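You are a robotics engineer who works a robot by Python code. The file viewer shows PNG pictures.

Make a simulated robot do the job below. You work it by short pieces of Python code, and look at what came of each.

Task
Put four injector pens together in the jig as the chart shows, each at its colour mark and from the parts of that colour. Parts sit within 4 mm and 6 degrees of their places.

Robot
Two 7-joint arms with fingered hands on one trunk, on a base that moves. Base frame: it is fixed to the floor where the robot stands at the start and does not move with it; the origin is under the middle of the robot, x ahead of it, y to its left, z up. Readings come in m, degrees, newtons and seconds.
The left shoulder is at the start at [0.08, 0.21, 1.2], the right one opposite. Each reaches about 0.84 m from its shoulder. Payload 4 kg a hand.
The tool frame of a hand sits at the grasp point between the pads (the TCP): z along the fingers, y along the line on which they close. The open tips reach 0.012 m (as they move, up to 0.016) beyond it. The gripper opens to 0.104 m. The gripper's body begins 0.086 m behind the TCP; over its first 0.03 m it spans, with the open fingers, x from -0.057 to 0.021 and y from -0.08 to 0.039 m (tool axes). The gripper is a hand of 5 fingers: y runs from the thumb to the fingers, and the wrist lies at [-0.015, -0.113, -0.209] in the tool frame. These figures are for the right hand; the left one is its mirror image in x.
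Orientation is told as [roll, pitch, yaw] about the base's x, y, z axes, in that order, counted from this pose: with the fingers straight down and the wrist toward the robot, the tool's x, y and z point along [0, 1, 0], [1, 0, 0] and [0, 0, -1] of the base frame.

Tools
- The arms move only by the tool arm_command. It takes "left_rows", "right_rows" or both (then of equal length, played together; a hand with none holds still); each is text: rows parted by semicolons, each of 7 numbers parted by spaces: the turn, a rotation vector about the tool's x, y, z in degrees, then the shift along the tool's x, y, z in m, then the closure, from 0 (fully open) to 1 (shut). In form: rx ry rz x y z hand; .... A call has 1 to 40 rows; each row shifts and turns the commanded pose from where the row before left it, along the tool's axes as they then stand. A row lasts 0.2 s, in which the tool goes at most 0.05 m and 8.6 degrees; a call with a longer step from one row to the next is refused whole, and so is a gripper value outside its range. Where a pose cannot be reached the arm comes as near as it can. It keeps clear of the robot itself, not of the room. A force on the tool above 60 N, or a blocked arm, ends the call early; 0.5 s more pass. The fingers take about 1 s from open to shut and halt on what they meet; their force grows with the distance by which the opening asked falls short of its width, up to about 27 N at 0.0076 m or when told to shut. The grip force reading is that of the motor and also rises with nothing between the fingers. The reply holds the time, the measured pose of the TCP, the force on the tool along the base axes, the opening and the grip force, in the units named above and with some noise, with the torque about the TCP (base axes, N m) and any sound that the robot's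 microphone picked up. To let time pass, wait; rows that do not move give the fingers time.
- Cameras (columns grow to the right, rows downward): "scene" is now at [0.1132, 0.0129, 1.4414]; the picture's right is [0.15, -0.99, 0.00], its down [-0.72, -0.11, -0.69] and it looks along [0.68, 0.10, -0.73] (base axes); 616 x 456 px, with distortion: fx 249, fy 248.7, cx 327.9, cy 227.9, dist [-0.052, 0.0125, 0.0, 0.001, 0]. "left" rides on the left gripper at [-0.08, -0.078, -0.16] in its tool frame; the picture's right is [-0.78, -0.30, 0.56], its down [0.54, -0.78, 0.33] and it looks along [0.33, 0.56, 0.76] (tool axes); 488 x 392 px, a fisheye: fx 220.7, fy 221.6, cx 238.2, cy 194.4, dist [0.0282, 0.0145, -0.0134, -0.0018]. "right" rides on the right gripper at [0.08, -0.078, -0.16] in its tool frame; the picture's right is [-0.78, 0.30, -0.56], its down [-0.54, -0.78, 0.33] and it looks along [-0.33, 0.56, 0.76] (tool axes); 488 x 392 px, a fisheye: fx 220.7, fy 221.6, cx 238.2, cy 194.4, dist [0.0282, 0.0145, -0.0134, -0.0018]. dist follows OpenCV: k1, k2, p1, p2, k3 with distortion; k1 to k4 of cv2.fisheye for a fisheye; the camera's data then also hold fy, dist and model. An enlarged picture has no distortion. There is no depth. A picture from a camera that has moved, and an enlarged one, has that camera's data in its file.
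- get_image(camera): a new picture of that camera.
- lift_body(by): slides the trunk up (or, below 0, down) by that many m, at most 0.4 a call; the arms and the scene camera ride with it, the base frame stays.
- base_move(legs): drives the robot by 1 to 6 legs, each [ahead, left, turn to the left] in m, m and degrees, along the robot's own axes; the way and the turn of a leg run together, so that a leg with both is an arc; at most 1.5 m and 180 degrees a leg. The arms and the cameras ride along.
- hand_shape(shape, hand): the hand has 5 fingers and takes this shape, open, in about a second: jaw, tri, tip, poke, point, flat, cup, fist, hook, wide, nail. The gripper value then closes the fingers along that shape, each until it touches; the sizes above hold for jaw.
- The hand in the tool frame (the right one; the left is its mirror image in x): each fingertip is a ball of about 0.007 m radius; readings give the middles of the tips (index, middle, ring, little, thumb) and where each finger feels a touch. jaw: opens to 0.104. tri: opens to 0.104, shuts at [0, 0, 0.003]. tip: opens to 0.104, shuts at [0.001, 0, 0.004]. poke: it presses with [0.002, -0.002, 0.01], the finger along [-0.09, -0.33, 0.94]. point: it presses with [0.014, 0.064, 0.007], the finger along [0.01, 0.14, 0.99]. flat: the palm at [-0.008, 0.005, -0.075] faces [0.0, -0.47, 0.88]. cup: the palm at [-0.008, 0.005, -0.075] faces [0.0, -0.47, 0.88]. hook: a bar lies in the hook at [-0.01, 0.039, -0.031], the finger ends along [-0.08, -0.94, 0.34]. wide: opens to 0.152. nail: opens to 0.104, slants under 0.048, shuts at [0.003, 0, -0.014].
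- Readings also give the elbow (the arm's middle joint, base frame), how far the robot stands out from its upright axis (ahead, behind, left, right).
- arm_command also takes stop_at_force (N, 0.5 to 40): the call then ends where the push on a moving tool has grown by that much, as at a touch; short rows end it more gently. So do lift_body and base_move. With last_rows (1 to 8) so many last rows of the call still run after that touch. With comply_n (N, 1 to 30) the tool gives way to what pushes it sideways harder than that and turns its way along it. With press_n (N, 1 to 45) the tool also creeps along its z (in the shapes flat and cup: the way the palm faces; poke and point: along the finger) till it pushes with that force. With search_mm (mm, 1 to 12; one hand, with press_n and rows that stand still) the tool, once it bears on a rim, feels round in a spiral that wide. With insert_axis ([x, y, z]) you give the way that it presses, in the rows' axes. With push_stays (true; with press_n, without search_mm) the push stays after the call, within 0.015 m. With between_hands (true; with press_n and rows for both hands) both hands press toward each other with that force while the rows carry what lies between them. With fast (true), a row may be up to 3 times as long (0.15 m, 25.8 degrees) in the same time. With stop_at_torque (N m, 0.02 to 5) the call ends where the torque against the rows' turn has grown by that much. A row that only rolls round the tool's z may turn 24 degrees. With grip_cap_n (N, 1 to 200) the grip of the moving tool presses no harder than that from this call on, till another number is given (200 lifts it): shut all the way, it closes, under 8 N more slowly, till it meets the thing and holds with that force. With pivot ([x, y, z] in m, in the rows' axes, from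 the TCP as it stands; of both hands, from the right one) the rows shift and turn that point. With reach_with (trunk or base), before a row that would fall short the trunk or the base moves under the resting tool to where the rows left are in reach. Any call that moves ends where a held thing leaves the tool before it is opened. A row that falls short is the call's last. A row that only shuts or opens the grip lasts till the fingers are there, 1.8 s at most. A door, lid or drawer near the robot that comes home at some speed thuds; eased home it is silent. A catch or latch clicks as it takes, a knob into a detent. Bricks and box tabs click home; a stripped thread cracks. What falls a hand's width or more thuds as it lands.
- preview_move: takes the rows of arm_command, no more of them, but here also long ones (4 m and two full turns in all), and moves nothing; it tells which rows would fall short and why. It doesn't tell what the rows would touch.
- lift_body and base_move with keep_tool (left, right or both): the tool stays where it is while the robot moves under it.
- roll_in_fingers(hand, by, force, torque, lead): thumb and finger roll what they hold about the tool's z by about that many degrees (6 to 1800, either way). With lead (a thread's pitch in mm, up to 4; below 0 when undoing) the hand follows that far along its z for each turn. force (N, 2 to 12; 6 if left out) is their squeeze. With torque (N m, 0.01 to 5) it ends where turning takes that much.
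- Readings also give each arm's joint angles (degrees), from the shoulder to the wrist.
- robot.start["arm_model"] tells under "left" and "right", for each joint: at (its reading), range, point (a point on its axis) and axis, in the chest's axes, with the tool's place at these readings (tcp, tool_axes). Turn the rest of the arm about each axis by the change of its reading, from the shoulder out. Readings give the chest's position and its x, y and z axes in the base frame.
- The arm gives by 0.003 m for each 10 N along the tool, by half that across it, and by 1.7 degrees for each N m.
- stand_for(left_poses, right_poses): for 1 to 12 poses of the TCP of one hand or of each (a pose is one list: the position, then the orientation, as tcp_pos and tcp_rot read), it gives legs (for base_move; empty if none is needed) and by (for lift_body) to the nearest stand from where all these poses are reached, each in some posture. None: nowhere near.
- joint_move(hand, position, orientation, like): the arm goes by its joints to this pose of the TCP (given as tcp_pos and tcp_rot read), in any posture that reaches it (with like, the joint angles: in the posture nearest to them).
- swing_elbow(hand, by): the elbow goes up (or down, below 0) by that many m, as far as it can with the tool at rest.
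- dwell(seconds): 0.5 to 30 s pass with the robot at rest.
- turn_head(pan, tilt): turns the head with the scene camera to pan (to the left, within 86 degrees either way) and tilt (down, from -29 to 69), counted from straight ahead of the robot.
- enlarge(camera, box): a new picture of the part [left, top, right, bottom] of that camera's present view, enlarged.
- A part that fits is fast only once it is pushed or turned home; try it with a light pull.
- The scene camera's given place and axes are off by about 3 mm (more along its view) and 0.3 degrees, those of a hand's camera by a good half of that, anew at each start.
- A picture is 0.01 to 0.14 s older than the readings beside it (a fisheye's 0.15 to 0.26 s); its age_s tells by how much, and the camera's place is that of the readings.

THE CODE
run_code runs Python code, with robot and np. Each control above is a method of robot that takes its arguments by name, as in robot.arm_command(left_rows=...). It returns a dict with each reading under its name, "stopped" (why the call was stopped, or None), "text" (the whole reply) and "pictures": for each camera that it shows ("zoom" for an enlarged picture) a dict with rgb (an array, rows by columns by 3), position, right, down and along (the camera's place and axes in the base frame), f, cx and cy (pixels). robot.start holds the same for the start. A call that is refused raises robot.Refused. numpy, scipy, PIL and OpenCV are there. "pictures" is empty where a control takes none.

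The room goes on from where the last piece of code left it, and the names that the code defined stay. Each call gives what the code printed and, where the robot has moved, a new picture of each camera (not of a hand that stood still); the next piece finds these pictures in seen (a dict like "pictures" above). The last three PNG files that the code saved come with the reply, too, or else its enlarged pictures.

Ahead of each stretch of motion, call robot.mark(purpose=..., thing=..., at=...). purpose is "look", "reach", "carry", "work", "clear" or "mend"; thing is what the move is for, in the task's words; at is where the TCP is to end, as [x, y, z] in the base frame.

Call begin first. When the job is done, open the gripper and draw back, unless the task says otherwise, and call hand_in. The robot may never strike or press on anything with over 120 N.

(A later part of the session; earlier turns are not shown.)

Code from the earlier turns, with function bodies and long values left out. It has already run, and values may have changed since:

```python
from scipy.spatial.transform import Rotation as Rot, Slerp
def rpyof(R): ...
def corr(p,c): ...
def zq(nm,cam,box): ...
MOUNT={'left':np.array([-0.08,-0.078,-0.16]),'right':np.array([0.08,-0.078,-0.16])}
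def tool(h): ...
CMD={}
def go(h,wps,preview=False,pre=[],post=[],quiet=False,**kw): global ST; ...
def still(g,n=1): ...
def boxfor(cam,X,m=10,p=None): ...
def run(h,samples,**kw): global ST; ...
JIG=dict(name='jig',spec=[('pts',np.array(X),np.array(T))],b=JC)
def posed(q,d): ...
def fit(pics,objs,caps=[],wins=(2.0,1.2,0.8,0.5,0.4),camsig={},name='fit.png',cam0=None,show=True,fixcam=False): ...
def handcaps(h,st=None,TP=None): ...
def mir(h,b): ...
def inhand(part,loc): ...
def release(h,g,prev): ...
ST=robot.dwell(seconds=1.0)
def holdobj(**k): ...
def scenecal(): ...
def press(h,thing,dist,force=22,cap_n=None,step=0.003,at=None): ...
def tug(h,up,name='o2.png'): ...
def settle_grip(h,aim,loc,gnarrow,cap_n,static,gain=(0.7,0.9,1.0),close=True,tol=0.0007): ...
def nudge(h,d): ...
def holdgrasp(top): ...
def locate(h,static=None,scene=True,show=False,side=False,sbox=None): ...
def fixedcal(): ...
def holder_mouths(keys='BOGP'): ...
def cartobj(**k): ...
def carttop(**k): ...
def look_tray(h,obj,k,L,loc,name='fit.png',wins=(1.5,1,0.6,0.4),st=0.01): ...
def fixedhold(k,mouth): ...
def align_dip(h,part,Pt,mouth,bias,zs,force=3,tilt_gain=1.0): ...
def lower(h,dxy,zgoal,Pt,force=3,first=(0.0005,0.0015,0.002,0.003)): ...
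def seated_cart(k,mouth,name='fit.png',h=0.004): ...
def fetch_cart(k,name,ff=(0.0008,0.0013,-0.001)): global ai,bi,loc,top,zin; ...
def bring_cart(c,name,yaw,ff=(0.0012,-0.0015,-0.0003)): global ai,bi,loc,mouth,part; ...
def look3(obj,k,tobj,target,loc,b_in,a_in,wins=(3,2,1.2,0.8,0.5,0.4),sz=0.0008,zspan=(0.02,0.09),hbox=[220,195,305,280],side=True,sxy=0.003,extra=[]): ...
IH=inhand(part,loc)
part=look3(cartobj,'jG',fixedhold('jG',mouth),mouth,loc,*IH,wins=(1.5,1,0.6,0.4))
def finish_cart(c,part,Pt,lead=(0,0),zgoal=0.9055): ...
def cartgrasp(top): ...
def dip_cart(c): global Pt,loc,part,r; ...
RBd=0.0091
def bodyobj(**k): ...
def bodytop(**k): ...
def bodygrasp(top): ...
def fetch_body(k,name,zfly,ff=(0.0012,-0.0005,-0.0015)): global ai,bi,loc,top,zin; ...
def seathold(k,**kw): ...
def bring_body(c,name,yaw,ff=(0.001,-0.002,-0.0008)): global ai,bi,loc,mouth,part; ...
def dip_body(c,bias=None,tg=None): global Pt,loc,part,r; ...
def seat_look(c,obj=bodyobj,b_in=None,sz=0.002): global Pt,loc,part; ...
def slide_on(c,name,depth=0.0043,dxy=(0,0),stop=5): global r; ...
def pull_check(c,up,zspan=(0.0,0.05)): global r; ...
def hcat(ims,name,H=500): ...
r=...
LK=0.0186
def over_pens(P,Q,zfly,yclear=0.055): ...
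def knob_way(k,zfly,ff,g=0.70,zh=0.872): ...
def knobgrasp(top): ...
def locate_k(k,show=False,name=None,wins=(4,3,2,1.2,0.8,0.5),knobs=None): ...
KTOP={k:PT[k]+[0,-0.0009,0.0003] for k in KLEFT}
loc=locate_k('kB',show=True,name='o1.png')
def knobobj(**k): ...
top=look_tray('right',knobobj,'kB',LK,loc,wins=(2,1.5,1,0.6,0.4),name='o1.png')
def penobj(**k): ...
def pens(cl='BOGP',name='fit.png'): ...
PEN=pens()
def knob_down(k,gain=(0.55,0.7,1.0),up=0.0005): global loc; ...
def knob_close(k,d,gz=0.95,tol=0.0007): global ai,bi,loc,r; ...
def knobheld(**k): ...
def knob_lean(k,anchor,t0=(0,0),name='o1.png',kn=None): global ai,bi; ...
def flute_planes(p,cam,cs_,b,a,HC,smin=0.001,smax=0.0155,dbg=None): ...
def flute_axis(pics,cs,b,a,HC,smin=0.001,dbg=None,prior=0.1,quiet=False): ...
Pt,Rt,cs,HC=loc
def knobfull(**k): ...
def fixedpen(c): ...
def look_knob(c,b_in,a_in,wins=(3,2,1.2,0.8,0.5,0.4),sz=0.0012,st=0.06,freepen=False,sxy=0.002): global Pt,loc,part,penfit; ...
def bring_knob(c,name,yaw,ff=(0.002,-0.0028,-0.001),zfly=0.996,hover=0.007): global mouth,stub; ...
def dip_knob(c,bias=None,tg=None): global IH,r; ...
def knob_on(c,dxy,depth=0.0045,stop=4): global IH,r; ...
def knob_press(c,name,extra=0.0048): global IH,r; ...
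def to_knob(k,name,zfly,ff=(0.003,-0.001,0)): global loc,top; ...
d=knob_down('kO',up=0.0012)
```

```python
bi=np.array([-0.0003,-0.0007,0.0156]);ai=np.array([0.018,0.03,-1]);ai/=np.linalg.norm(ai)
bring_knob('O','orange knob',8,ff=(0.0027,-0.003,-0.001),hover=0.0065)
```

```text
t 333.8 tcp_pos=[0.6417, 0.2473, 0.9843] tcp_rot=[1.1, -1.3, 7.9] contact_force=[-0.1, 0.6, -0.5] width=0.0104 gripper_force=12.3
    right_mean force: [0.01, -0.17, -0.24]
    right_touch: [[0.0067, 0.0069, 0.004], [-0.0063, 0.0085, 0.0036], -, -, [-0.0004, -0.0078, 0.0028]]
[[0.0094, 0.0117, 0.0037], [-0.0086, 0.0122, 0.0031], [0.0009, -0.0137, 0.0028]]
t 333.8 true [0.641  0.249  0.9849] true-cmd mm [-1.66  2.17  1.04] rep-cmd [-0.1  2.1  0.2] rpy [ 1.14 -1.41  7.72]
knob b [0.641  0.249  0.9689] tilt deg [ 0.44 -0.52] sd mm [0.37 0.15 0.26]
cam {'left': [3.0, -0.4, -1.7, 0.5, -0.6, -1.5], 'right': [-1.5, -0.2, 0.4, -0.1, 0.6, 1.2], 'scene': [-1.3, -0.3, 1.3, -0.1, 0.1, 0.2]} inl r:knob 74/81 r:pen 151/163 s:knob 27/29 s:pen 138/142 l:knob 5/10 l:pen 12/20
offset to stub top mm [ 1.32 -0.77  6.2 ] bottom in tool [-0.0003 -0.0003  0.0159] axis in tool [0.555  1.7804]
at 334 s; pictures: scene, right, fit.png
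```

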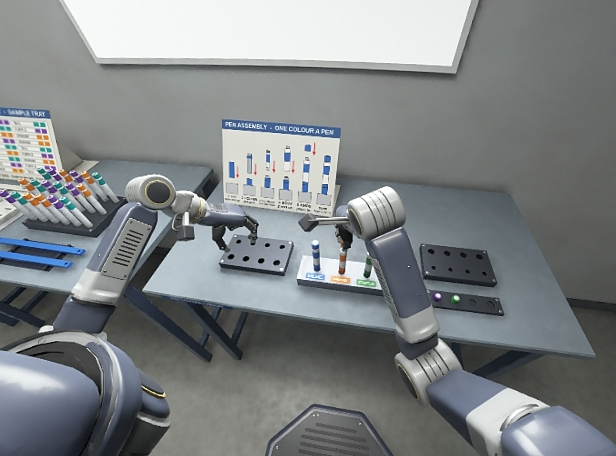

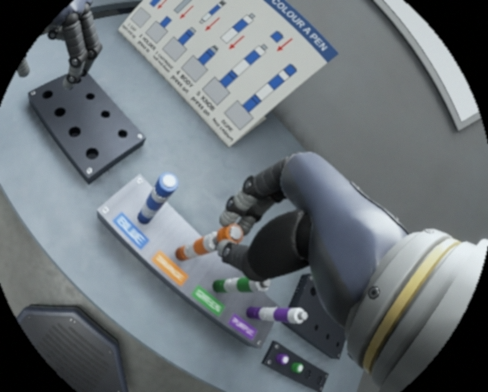

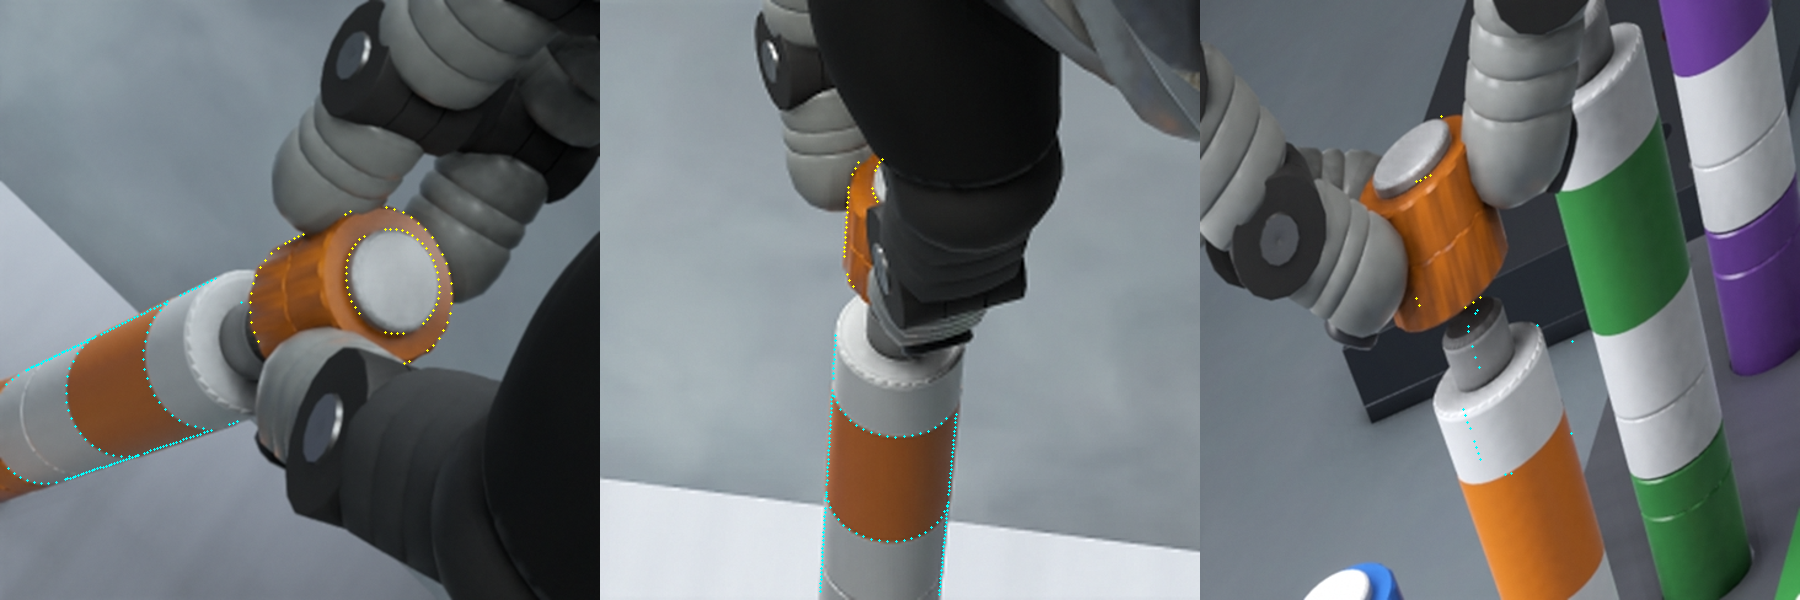

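```python
def locate_j(c,show=False):
    h='right';P,R=tool(h);HC=handcaps(h,TP=(P,R))
    pics=[zq('w0',h,mir(h,[195,150,355,310])),zq('w1',h,mir(h,[290,130,420,260])),zq('w3',h,mir(h,[290,220,430,360])),zq('w2','scene',[292,235,416,315]),zq('w4','left',[275,2,350,80]),zq('w5','left',[272,75,350,155])]
    objs=[JIG]+[dict(PEN[k],sb=None,name='pen'+k,spec=PEN[k]['spec'][:3],modes=[1,1,1],solid=[(RBd,-0.03,0.068),(0.0049,0.068,0.076)]) for k in 'BOGP' if k!=c]
    o,cs=fit(pics,objs,HC,wins=(5,3.5,2.5,1.5,0.8,0.5),name=None,show=show,camsig={'right':0.002,'left':0.002})
    Rr=Rot.from_rotvec(cs[h][3:]).as_matrix();Rt=Rr@R;Pt=pics[0]['position']+cs[h][:3]-Rt@MOUNT[h]
    print('t',ST['clock'],'true',Pt,'true-cmd mm',((Pt-CMD[h][0])*1000).round(2),'rep-cmd',((P-CMD[h][0])*1000).round(1),'rpy',rpyof(Rt).round(2),'left cam at',posed(corr(pics[4],'left'),cs['left'])['position'])
    return Pt,Rt,cs,handcaps(h,TP=(Pt,Rt))
def look_knob(c,b_in,a_in,wins=(3,2,1.2,0.8,0.5,0.4),sz=0.0012,st=0.06,freepen=False,sxy=0.002):
    global loc,part,Pt,penfit
    loc=locate_j(c);Pt,Rt,cs,HC=loc;a=Rt@np.array(a_in);X=[stub-[0,0,0.03],stub+[0,0,0.026]]
    pics=[zq('m1','right',mir('right',[214,196,290,272])),zq('m2','scene',boxfor('scene',X,10)),zq('m3','left',boxfor('left',X,8))]
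    pen=dict(PEN[c],sb=[0.0004,0.0004,0.001],st=0.015,col='cyan',name='pen') if freepen else fixedpen(c)
    o,c2=fit(pics,[knobfull(b=Pt+Rt@np.array(b_in),t=a[:2]/a[2],sb=[sxy,sxy,sz],st=st),pen],HC,wins=wins,cam0=cs,camsig={'right':0.0005,'scene':0.0001,'left':0.0002})
    part=o[0];penfit=o[1];sb_=o[1]['b']+0.076*o[1]['a']
    print('offset to stub top mm',((part['b']-sb_)*1000).round(2),'bottom in tool',Rt.T@(part['b']-Pt),'axis in tool',np.degrees(Rt.T@part['a'])[:2])
look_knob('O',bi,ai)
```

```text
t 333.8 true [0.641  0.2486 0.985 ] true-cmd mm [-1.67  1.76  1.12] rep-cmd [-0.1  2.1  0.2] rpy [ 1.27 -1.41  7.72] left cam at [0.5503 0.5384 1.1121]
knob b [0.6414 0.249  0.9686] tilt deg [-0.31 -0.93] sd mm [0.19 0.14 0.14]
cam {'left': [-1.0, 1.0, -0.6, 1.8, 2.1, -1.9], 'right': [-1.4, -0.7, 0.4, 2.3, 0.8, 1.7], 'scene': [-0.9, -0.4, 1.0, 0.4, 0.3, -0.2]} inl r:knob 69/78 r:pen 138/163 s:knob 28/33 s:pen 140/143 l:knob 34/50 l:pen 84/114
offset to stub top mm [ 1.64 -0.81  5.82] bottom in tool [-0.      0.      0.0164] axis in tool [0.3894 0.9844]
at 334 s; pictures: fit.png
```

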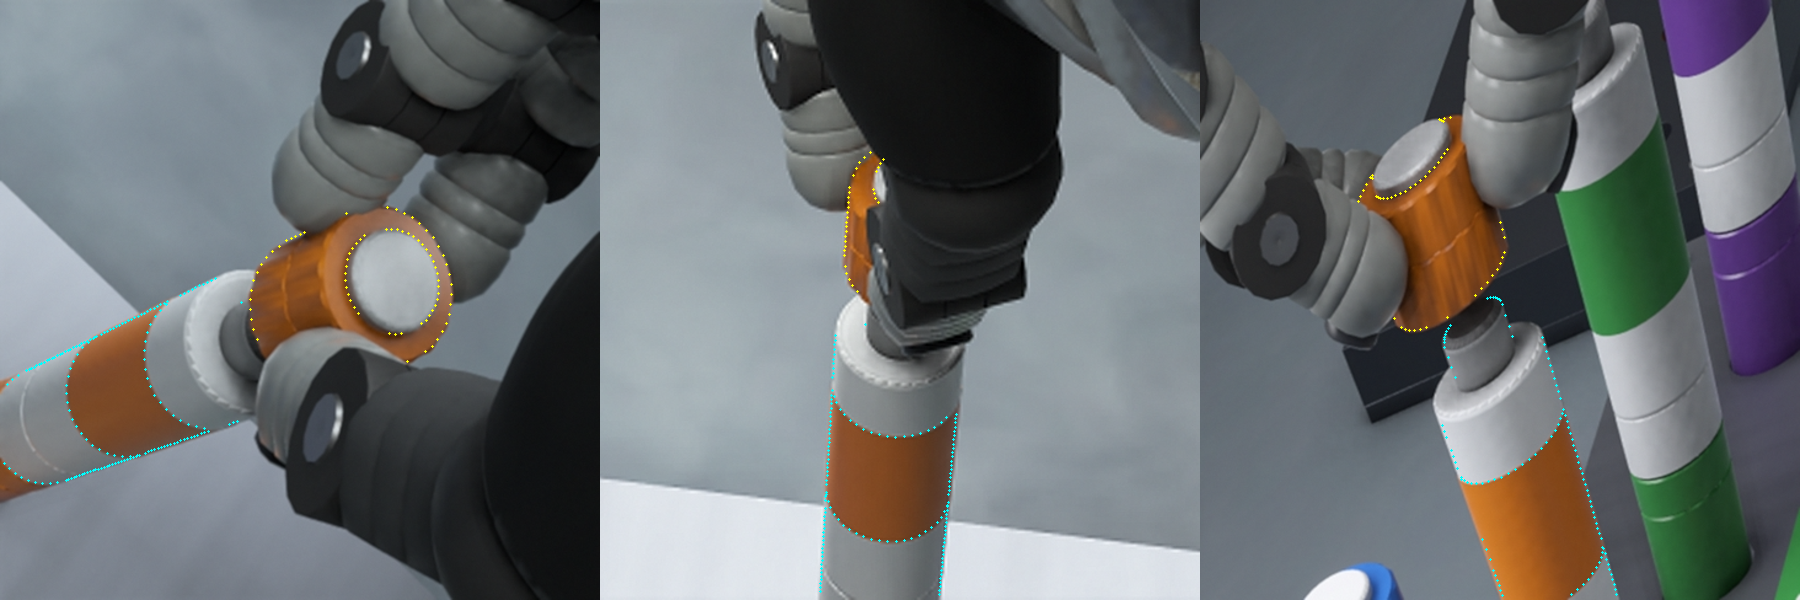

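```python
dip_knob('O',bias=np.array([0.0008,-0.0002]),tg=0)
```

```text
cmd step mm [-0.84  0.61 -1.32] rpy [ 1.03 -1.72  7.98]
t 335.6 tcp_pos=[0.64, 0.2477, 0.9817] tcp_rot=[1.1, -1.3, 7.9] contact_force=[-0.7, 0.9, 0.5] width=0.0104 gripper_force=11.5
    right_mean force: [-0.11, -0.04, 0.37]
    right_touch: [[0.0071, 0.0068, 0.0042], [-0.0061, 0.0074, 0.004], -, -, [0.0006, -0.0079, 0.0044]]
t 335.6 true [0.6387 0.2488 0.9821] true-cmd mm [-3.06  1.34  2.01] rep-cmd [-2.4  2.2  2. ] rpy [ 1.29 -1.42  7.72] left cam at [0.5503 0.5385 1.112 ]
knob b [0.6391 0.2492 0.9656] tilt deg [-0.32 -1.04] sd mm [0.17 0.13 0.14]
cam {'left': [-1.0, 1.1, -0.6, 1.4, 2.3, -1.7], 'right': [-0.5, -1.1, -0.6, 2.2, 0.3, 0.4], 'scene': [-0.7, -0.3, 0.8, 0.4, 0.3, -0.2]} inl r:knob 70/77 r:pen 165/170 s:knob 28/32 s:pen 129/130 l:knob 32/49 l:pen 78/104
offset to stub top mm [-0.6  -0.62  2.82] bottom in tool [-0.0001  0.      0.0165] axis in tool [0.2985 0.9613]
at 336 s; pictures: scene, right, fit.png
```

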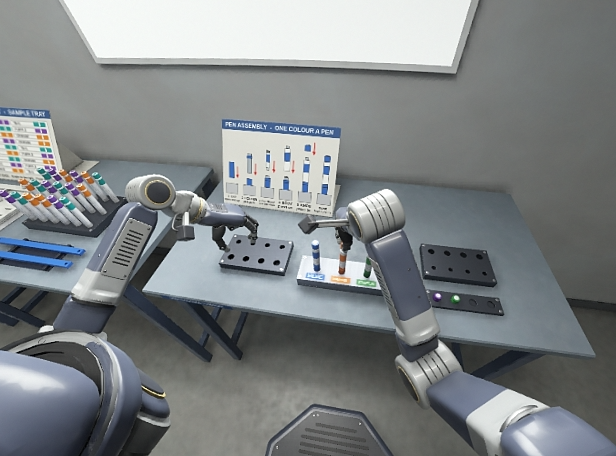

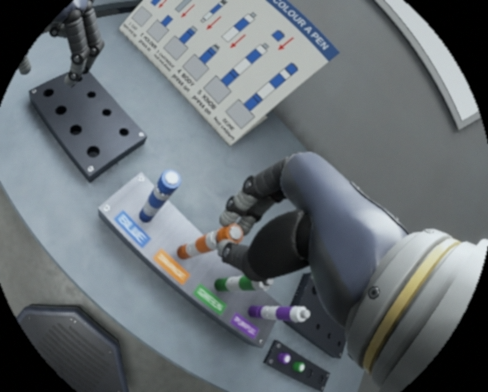

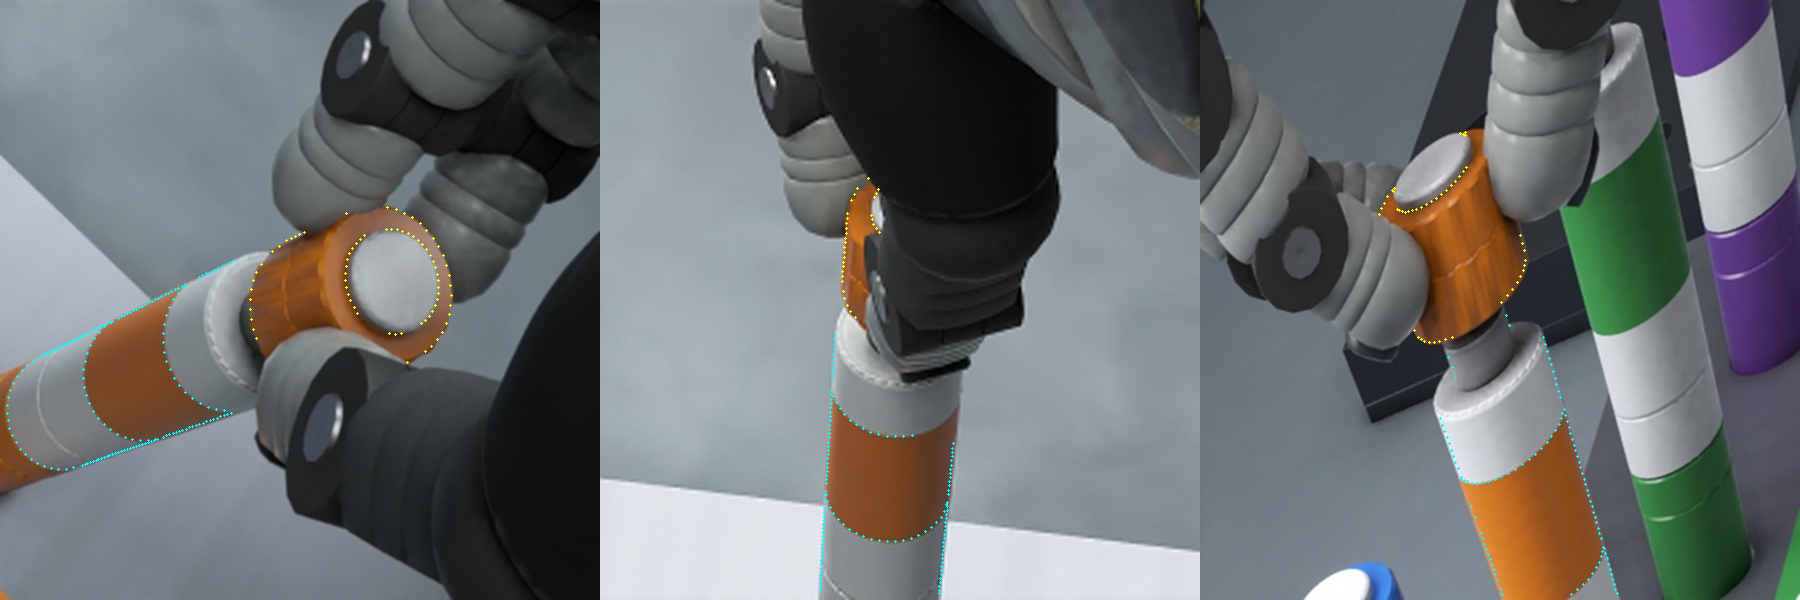

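```python
def on_and_press(c,name,dxy):
    knob_on(c,dxy)
    if not r['stopped'] and abs(r['right_mean force'][2])<2 and part['b'][2]<stub[2]-0.002: knob_press(c,name)
on_and_press('O','orange knob',(0.0004,0.0006))
```

```text
t 337.4 tcp_pos=[0.6401, 0.2486, 0.9735] tcp_rot=[1.1, -1.3, 7.9] contact_force=[0.6, 0.4, -0.3] width=0.0104 gripper_force=12.2
    right_mean force: [0.38, -0.39, 0.01]
    right_touch: [[0.0069, 0.0069, 0.0042], [-0.0057, 0.0075, 0.0041], -, -, [0.0002, -0.0076, 0.0035]]
t 337.4 true [0.6391 0.2485 0.9747] true-cmd mm [-3.14  0.39  1.96] rep-cmd [-3.7  1.9 -0.5] rpy [ 1.26 -1.33  7.7 ] left cam at [0.5503 0.5385 1.112 ]
knob b [0.6393 0.249  0.9586] tilt deg [ 0.12 -0.78] sd mm [0.33 0.28 0.38]
pen b [0.6393 0.2502 0.8875] tilt deg [-0.05 -0.39] sd mm [0.28 0.28 0.42]
cam {'left': [-1.0, 1.1, -0.6, 0.2, 1.8, -1.5], 'right': [0.9, -1.7, 2.0, 2.6, 0.8, 0.3], 'scene': [-0.5, -0.3, 0.4, 0.4, -0.4, -0.3]} inl r:knob 74/80 r:pen 146/166 s:knob 29/31 s:pen 114/119 l:knob 38/45 l:pen 69/108
offset to stub top mm [ 0.09 -0.69 -4.94] bottom in tool [ 0.0002 -0.      0.0161] axis in tool [0.4689 1.3455]
gap 0.00383642313612953
t 339.2 tcp_pos=[0.6389, 0.2479, 0.9699] tcp_rot=[1.2, -1.8, 7.8] contact_force=[0.4, 0.2, 8.2] width=0.0103 gripper_force=11.9
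    right_mean force: [0.03, -0.01, 8.42]
    right_touch: [[0.0067, 0.007, 0.0042], [-0.0065, 0.0084, 0.004], -, -, [0.0003, -0.0086, 0.0033]]
    heard: snap
tips [[0.0094, 0.0117, 0.0037], [-0.0086, 0.0122, 0.0031], [0.0013, -0.013, 0.0026]]
t 339.2 true [0.6391 0.2495 0.9701] true-cmd mm [-3.08  1.49  6.05] rep-cmd [-1.1  2.3  5. ] rpy [ 1.37 -1.88  7.73] left cam at [0.5499 0.5384 1.1119]
knob b [0.6396 0.2498 0.9553] tilt deg [-0.21 -0.18] sd mm [0.35 0.29 0.4 ]
pen b [0.6394 0.2503 0.8867] tilt deg [ 0.12 -0.05] sd mm [0.28 0.28 0.43]
cam {'left': [-0.9, 1.1, -0.7, 0.4, 1.9, -1.7], 'right': [-1.7, -1.2, 1.0, 3.2, 0.4, 0.4], 'scene': [-0.3, -0.3, 0.2, 0.4, -0.3, -0.3]} inl r:knob 76/84 r:pen 133/156 s:knob 27/28 s:pen 106/113 l:knob 50/59 l:pen 75/101
offset to stub top mm [ 0.08 -0.42 -7.42] bottom in tool [-0.0001  0.0001  0.0148] axis in tool [1.217  1.6461]
at 339 s; pictures: scene, right, fit.png
```

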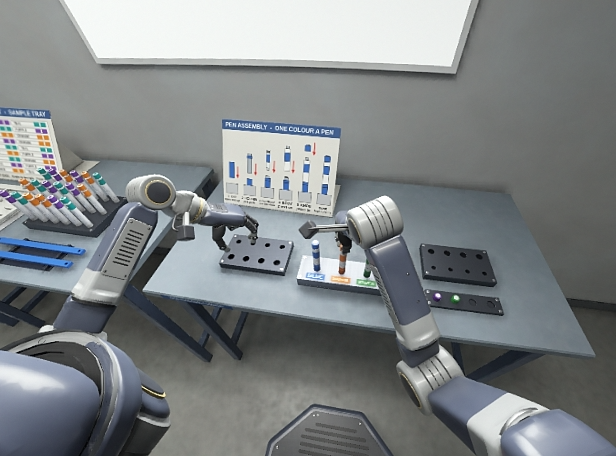

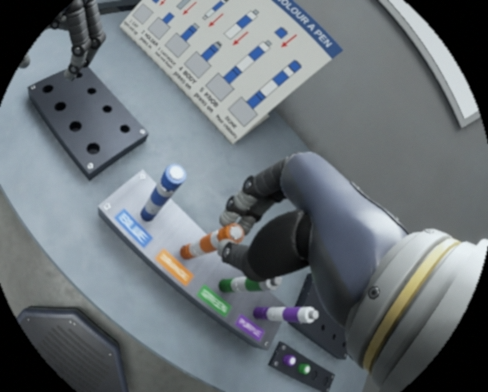

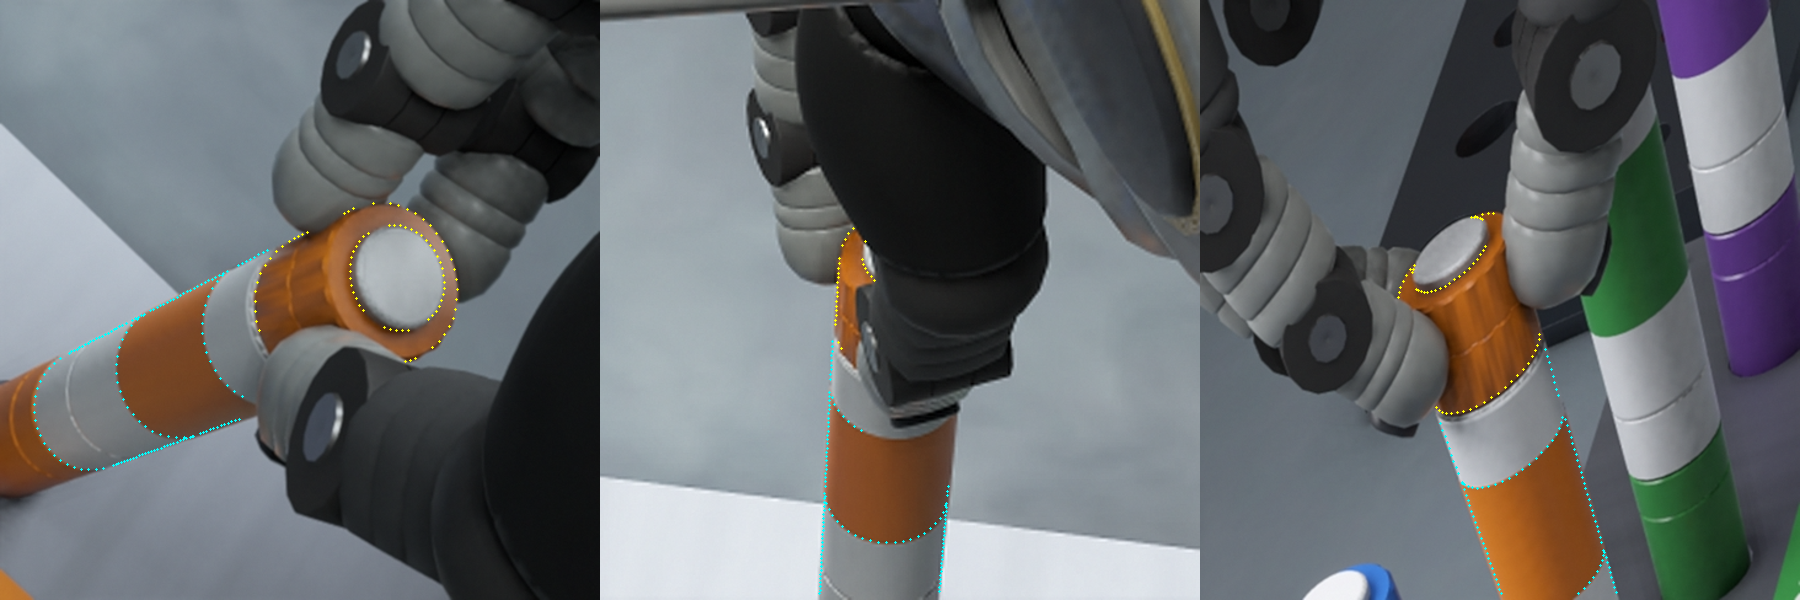

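```python
pull_check('O',0.0082,zspan=(0.0,0.12))
```

```text
t 340.3 tcp_pos=[0.6387, 0.249, 0.9725] tcp_rot=[1.2, -1.4, 7.8] contact_force=[0.5, 0.7, -1.6] width=0.0101 gripper_force=11.6
    right_touch: [[0.0058, 0.0068, 0.0046], [-0.0066, 0.0082, 0.0047], -, -, [-0.0001, -0.0079, 0.0026]]
at 340 s; pictures: scene, right, o2.png, o1.png
```

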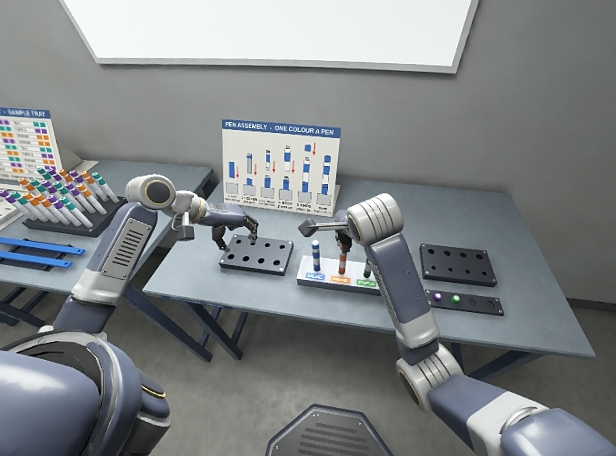

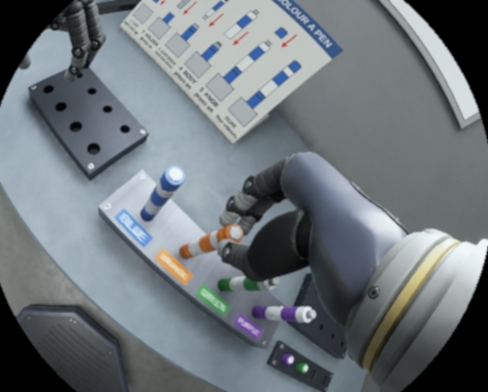

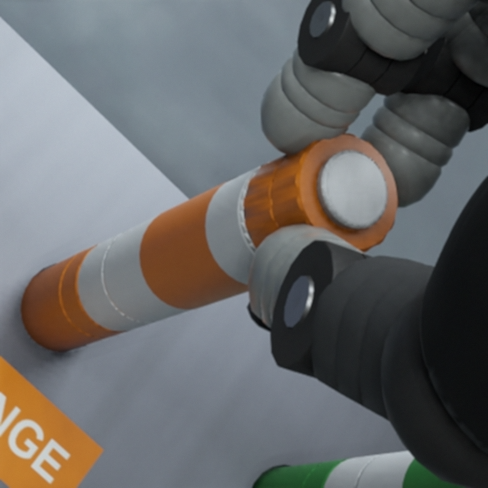

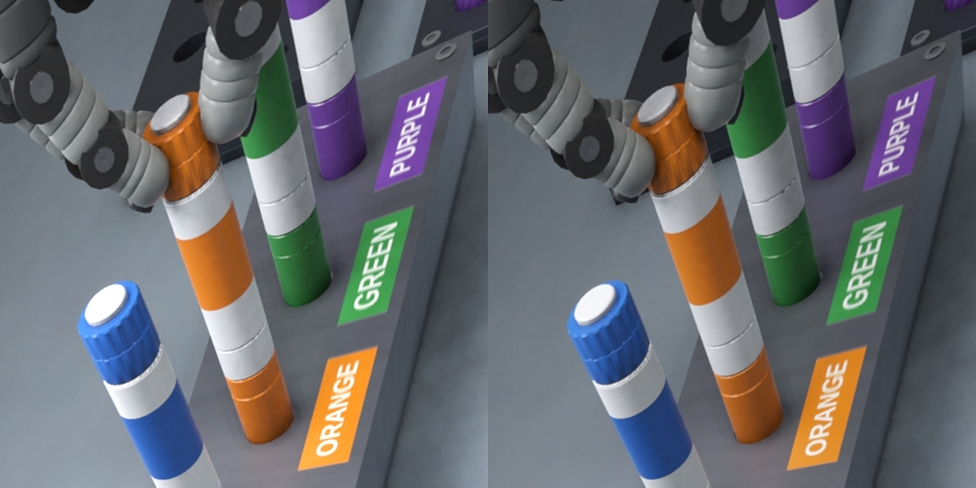

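```python
release('right',0.70,'orange knob')
to_knob('kG','green knob',0.999)
```

```text
t 341.9 tcp_pos=[0.6386, 0.2492, 0.9726] tcp_rot=[1.2, -1.4, 7.8] contact_force=[0.3, 0.1, 0.1] width=0.0319 gripper_force=0.0
    right_mean force: [-0.1, -0.03, -0.26]
t 345.3 tcp_pos=[0.5686, -0.055, 0.8654] tcp_rot=[0.0, 0.2, -7.1] contact_force=[0.1, 0.0, 0.3] width=0.032 gripper_force=0.1
    right_mean force: [0.08, -0.21, -0.21]
t 345.3 true [ 0.5685 -0.0545  0.8669] true-cmd mm [-4.7  0.6  0.9] rep-cmd [-3.2  1.5  0.3] rpy [-0.03  0.17 -7.26]
knob b [ 0.5704 -0.0538  0.8263] tilt deg [-0.16  0.2 ] sd mm [0.25 0.27 0.42]
 inl r:knob 60/75 s:knob 66/70
top minus map mm [ 0.1888 -0.4335  0.3098]
hand minus aim [-1.5897 -0.8086 23.7037]
at 345 s; pictures: scene, right, fit.png
```

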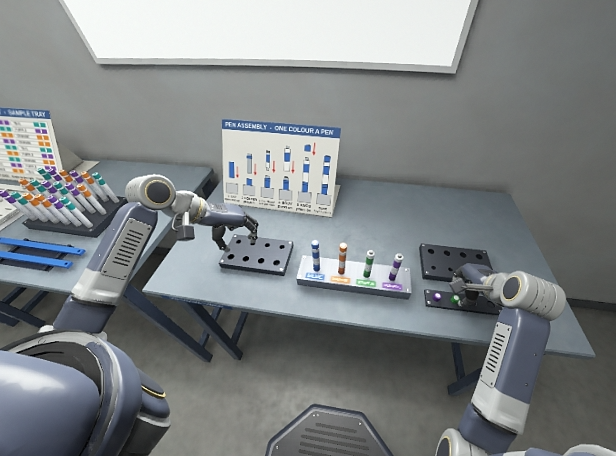

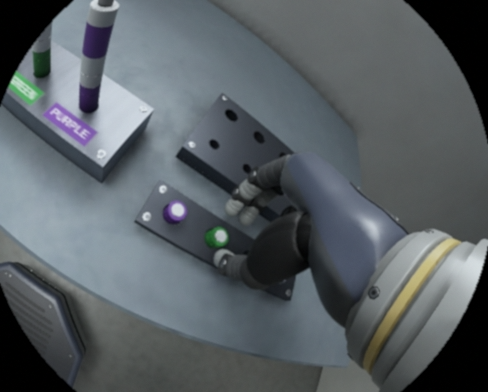

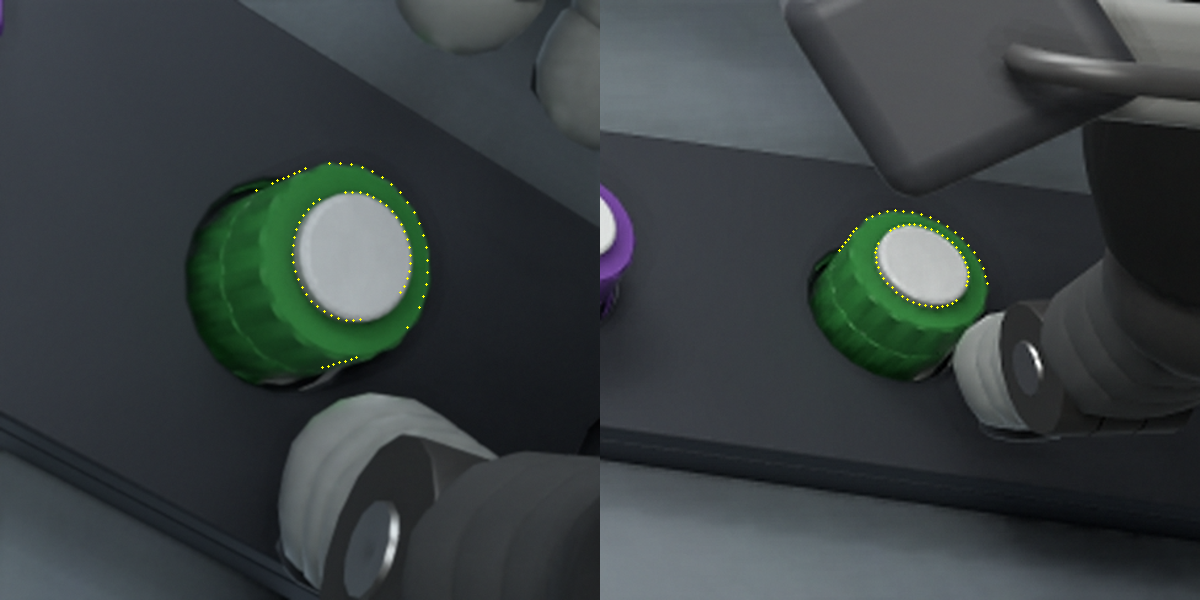

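```python
d=knob_down('kG',gain=(0.3,0.7,1.0),up=-0.0003)
if np.abs(d[:2]).max()<0.002 and -0.0035<d[2]<0.001: knob_close('kG',d)
```

```text
t 346.8 tcp_pos=[0.5693, -0.0536, 0.8431] tcp_rot=[0.0, 0.2, -7.1] contact_force=[-0.6, -0.1, -0.4] width=0.0202 gripper_force=0.0
    right_mean force: [-0.11, -0.01, 0.02]
t 346.8 true [ 0.5698 -0.0524  0.8436] true-cmd mm [-3.84  2.2   1.62] rep-cmd [-3.3  2.5  1. ] rpy [ 0.01  0.25 -7.39]
left to go mm [ 0.26 -1.36 -0.42]
t 348.4 tcp_pos=[0.5705, -0.0543, 0.8422] tcp_rot=[0.0, 0.2, -7.1] contact_force=[0.8, -0.1, -0.3] width=0.0106 gripper_force=12.8
    right_mean force: [-0.04, -0.21, 0.22]
    right_touch: [[0.0053, 0.0089, 0.0045], [-0.0069, 0.0079, 0.0042], -, -, [0.0005, -0.0087, 0.002]]
tips [[0.0091, 0.0139, 0.0042], [-0.0098, 0.0114, 0.0046], [-0.0006, -0.0134, 0.0022]]
t 348.4 true [ 0.5698 -0.0535  0.8431] true-cmd mm [-3.86  1.99  1.54] rep-cmd [-3.4  3.   0.9] rpy [ 0.03  0.23 -7.28]
knob b [ 0.5713 -0.0549  0.8264] tilt deg [0.07 0.02] sd mm [0.21 0.21 0.2 ]
 inl r:knob 53/62
bottom in tool [-0.0012  0.0018  0.0168] axis [ 0.0633 -0.1561]
at 348 s; pictures: scene, right, o1.png
```

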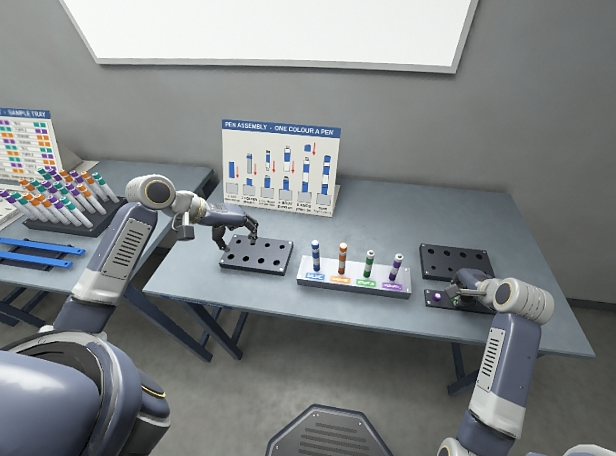

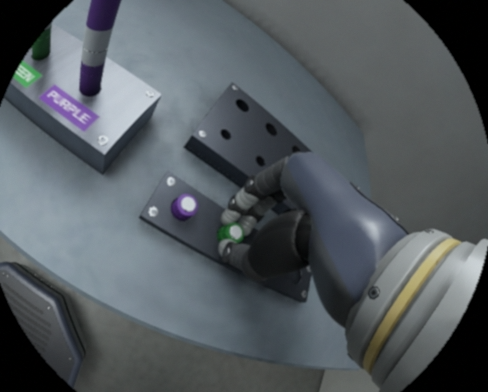

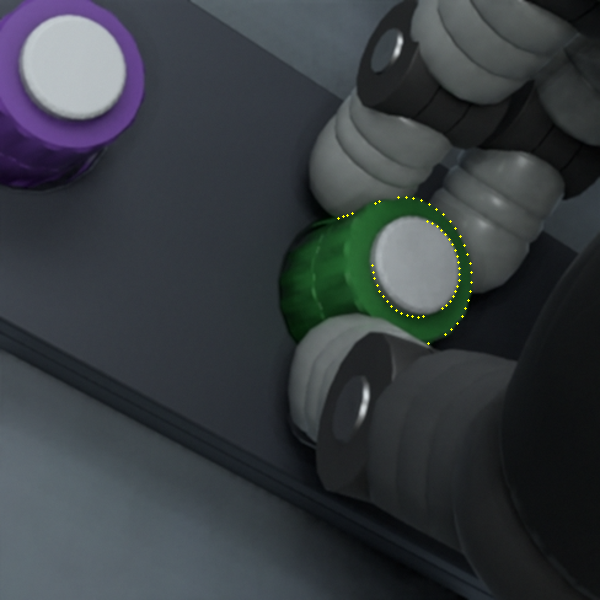

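```python
bi=np.array([-0.0001,0.0004,0.016]);ai=np.array([0.012,0.032,-1]);ai/=np.linalg.norm(ai)
bring_knob('G','green knob',0,ff=(0.0022,-0.0024,-0.001),hover=0.0065)
```

```text
t 351.5 tcp_pos=[0.6312, 0.1808, 0.988] tcp_rot=[0.4, -1.7, -0.1] contact_force=[0.1, 0.5, -0.7] width=0.0092 gripper_force=11.9
    right_mean force: [0.0, 0.11, -0.15]
    right_touch: [[0.0067, 0.0077, 0.0043], [-0.0059, 0.0088, 0.0037], -, -, [-0.0013, -0.0078, 0.0027]]
[[0.009, 0.0108, 0.0038], [-0.0098, 0.0114, 0.0046], [-0.0013, -0.0127, 0.0031]]
t 351.5 true [0.6296 0.1811 0.9868] true-cmd mm [-2.47  2.03  2.55] rep-cmd [-0.3  2.   2.7] rpy [ 0.85 -1.67 -0.09] left cam at [0.5503 0.5384 1.1121]
knob b [0.6308 0.1813 0.9708] tilt deg [-0.39  0.54] sd mm [0.16 0.15 0.14]
cam {'left': [-1.1, 1.1, -0.6, 1.6, 1.4, -1.6], 'right': [-1.9, -0.7, -0.3, 6.3, 1.2, 2.2], 'scene': [-1.1, -0.6, 1.2, 0.9, -0.2, 0.4]} inl r:knob 65/73 r:pen 140/149 s:knob 25/31 s:pen 131/137 l:knob 25/27 l:pen 101/122
offset to stub top mm [-0.07 -0.33  8.04] bottom in tool [-0.0001  0.0006  0.016 ] axis in tool [1.3866 1.2719]
at 352 s; pictures: scene, right, fit.png
```

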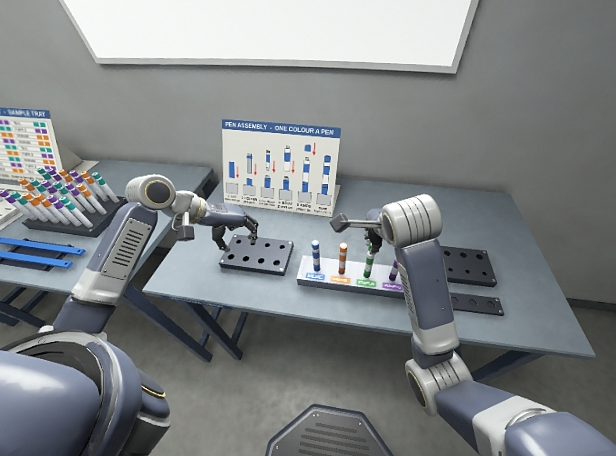

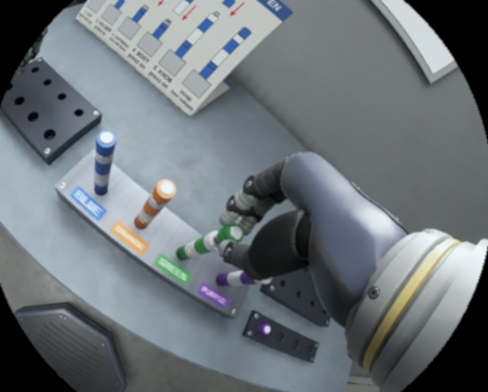

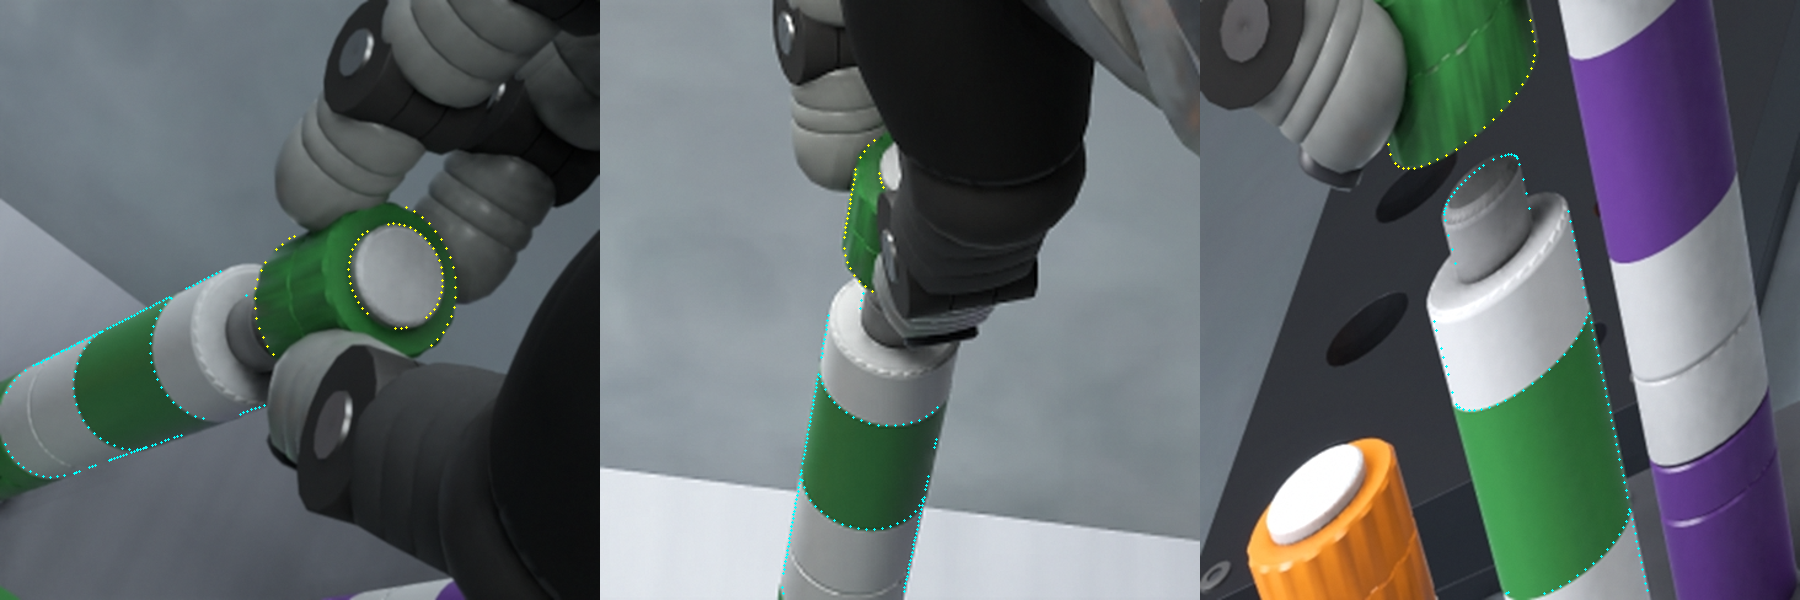

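```python
def knob_on(c,dxy,depth=0.0045,stop=4):
    global r,IH
    IH=inhand(part,loc);P,R=CMD['right'];d=np.array([dxy[0],dxy[1],0]);h0=part['b'][2]-stub[2]
    if h0>0.005: zs=[(0.6,h0-0.002),(1,(h0-0.002+0.0013)/2),(1,0.0013)]
    else: zs=[(0.9,min(h0,max(h0-0.0005,0.0015))),(1,min(h0,0.0011))]
    zs+=[(1,0.0),(1,-0.0015),(1,-0.003)]+[(1,-depth)]*3
    r=run('right',[(P+d*f+[0,0,z-h0],R,1.0) for f,z in zs],stop_at_force=stop)
    if r['stopped']: CMD['right']=(np.array([P[0]+d[0],P[1]+d[1],tool('right')[0][2]]),R)
    look_knob(c,*IH,wins=(2,1.5,1,0.6,0.4),sz=0.0012,st=0.03,sxy=0.001,freepen=True)
on_and_press('G','green knob',(0.0004,0.0004))
```

```text
t 353.5 tcp_pos=[0.6308, 0.1809, 0.9721] tcp_rot=[0.4, -1.7, -0.1] contact_force=[0.2, -0.2, -0.4] width=0.0114 gripper_force=9.1
    right_mean force: [0.35, 0.33, -0.33]
    right_touch: [[0.0062, 0.0081, 0.0044], [-0.0065, 0.0081, 0.0037], -, -, [-0.0011, -0.0076, 0.0034]]
t 353.5 true [0.6302 0.1806 0.9719] true-cmd mm [-2.26  1.12  0.25] rep-cmd [-1.2  4.   0.3] rpy [ 0.93 -1.71 -0.09] left cam at [0.5501 0.5387 1.1123]
knob b [0.6305 0.1808 0.9568] tilt deg [0.25 0.15] sd mm [0.33 0.29 0.41]
pen b [0.6307 0.1811 0.887 ] tilt deg [0.06 0.14] sd mm [0.28 0.28 0.43]
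cam {'left': [-1.2, 1.4, -0.3, 1.1, 1.1, -1.3], 'right': [-0.7, -3.6, 0.0, 5.8, 0.6, 0.3], 'scene': [-1.0, -0.7, 1.1, 0.6, -0.4, 0.2]} inl r:knob 82/93 r:pen 145/148 s:knob 31/32 s:pen 103/120 l:knob 44/60 l:pen 79/98
offset to stub top mm [-0.3  -0.5  -6.15] bottom in tool [-0.0001 -0.0002  0.0151] axis in tool [1.0837 1.9553]
gap 0.0020950831156958394
t 355.1 tcp_pos=[0.6313, 0.1806, 0.9688] tcp_rot=[0.7, -2.1, -0.1] contact_force=[0.4, 0.5, 7.7] width=0.0106 gripper_force=11.4
    right_mean force: [-0.22, -0.02, 7.33]
    right_touch: [[0.0062, 0.0081, 0.0038], [-0.0071, 0.009, 0.0042], -, -, [-0.0009, -0.0074, 0.0032]]
    heard: snap
tips [[0.0078, 0.0131, 0.0042], [-0.009, 0.0118, 0.0036], [0.0005, -0.013, 0.0029]]
t 355.1 true [0.6304 0.18   0.9693] true-cmd mm [-2.06  0.45  4.54] rep-cmd [-0.9  1.2  4.8] rpy [ 0.95 -1.99 -0.11] left cam at [0.5498 0.5388 1.1123]
knob b [0.6309 0.18   0.9555] tilt deg [0.41 0.28] sd mm [0.34 0.3  0.42]
pen b [0.6307 0.1809 0.8869] tilt deg [ 0.24 -0.35] sd mm [0.29 0.29 0.45]
cam {'left': [-1.2, 1.4, -0.3, 0.6, 1.3, -1.5], 'right': [-1.2, -1.6, -0.1, 6.7, 0.3, 1.9], 'scene': [-1.0, -0.7, 1.1, 1.0, -0.4, 0.4]} inl r:knob 83/91 r:pen 148/150 s:knob 30/33 s:pen 109/118 l:knob 51/58 l:pen 70/95
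offset to stub top mm [-0.07 -0.42 -7.39] bottom in tool [-0.0002 -0.      0.0138] axis in tool [1.2264 2.3974]
at 355 s; pictures: scene, right, fit.png
```

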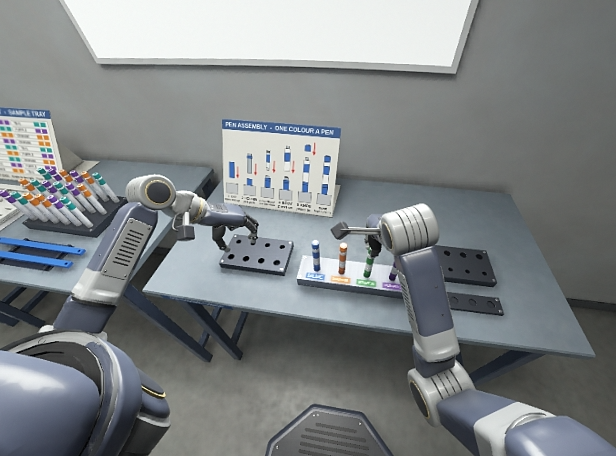

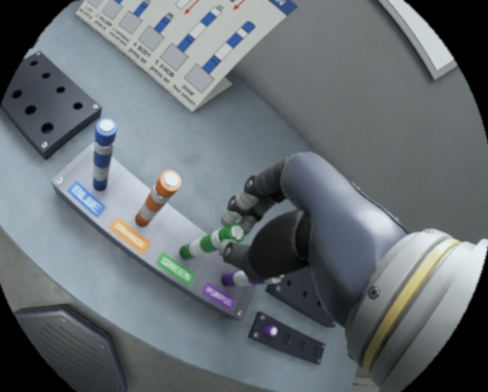

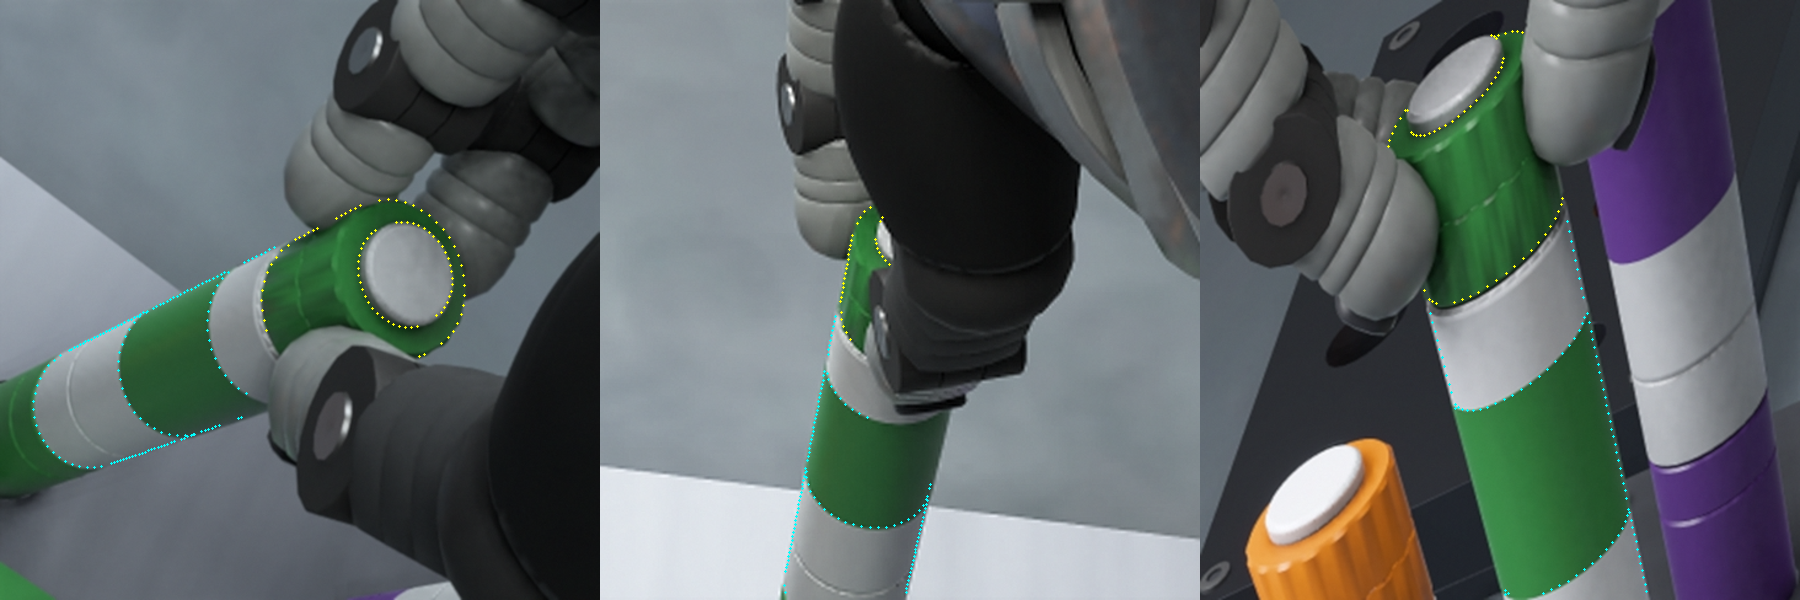

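```python
pull_check('G',0.0075,zspan=(0.0,0.12))
```

```text
t 356.0 tcp_pos=[0.6282, 0.1808, 0.9736] tcp_rot=[0.5, -1.6, -0.1] contact_force=[0.1, 0.6, -0.9] width=0.0106 gripper_force=12.7
    right_touch: [[0.0061, 0.0078, 0.0036], [-0.0075, 0.0102, 0.0033], -, -, [-0.0003, -0.0078, 0.0031]]
at 356 s; pictures: scene, right, o2.png, o1.png
```

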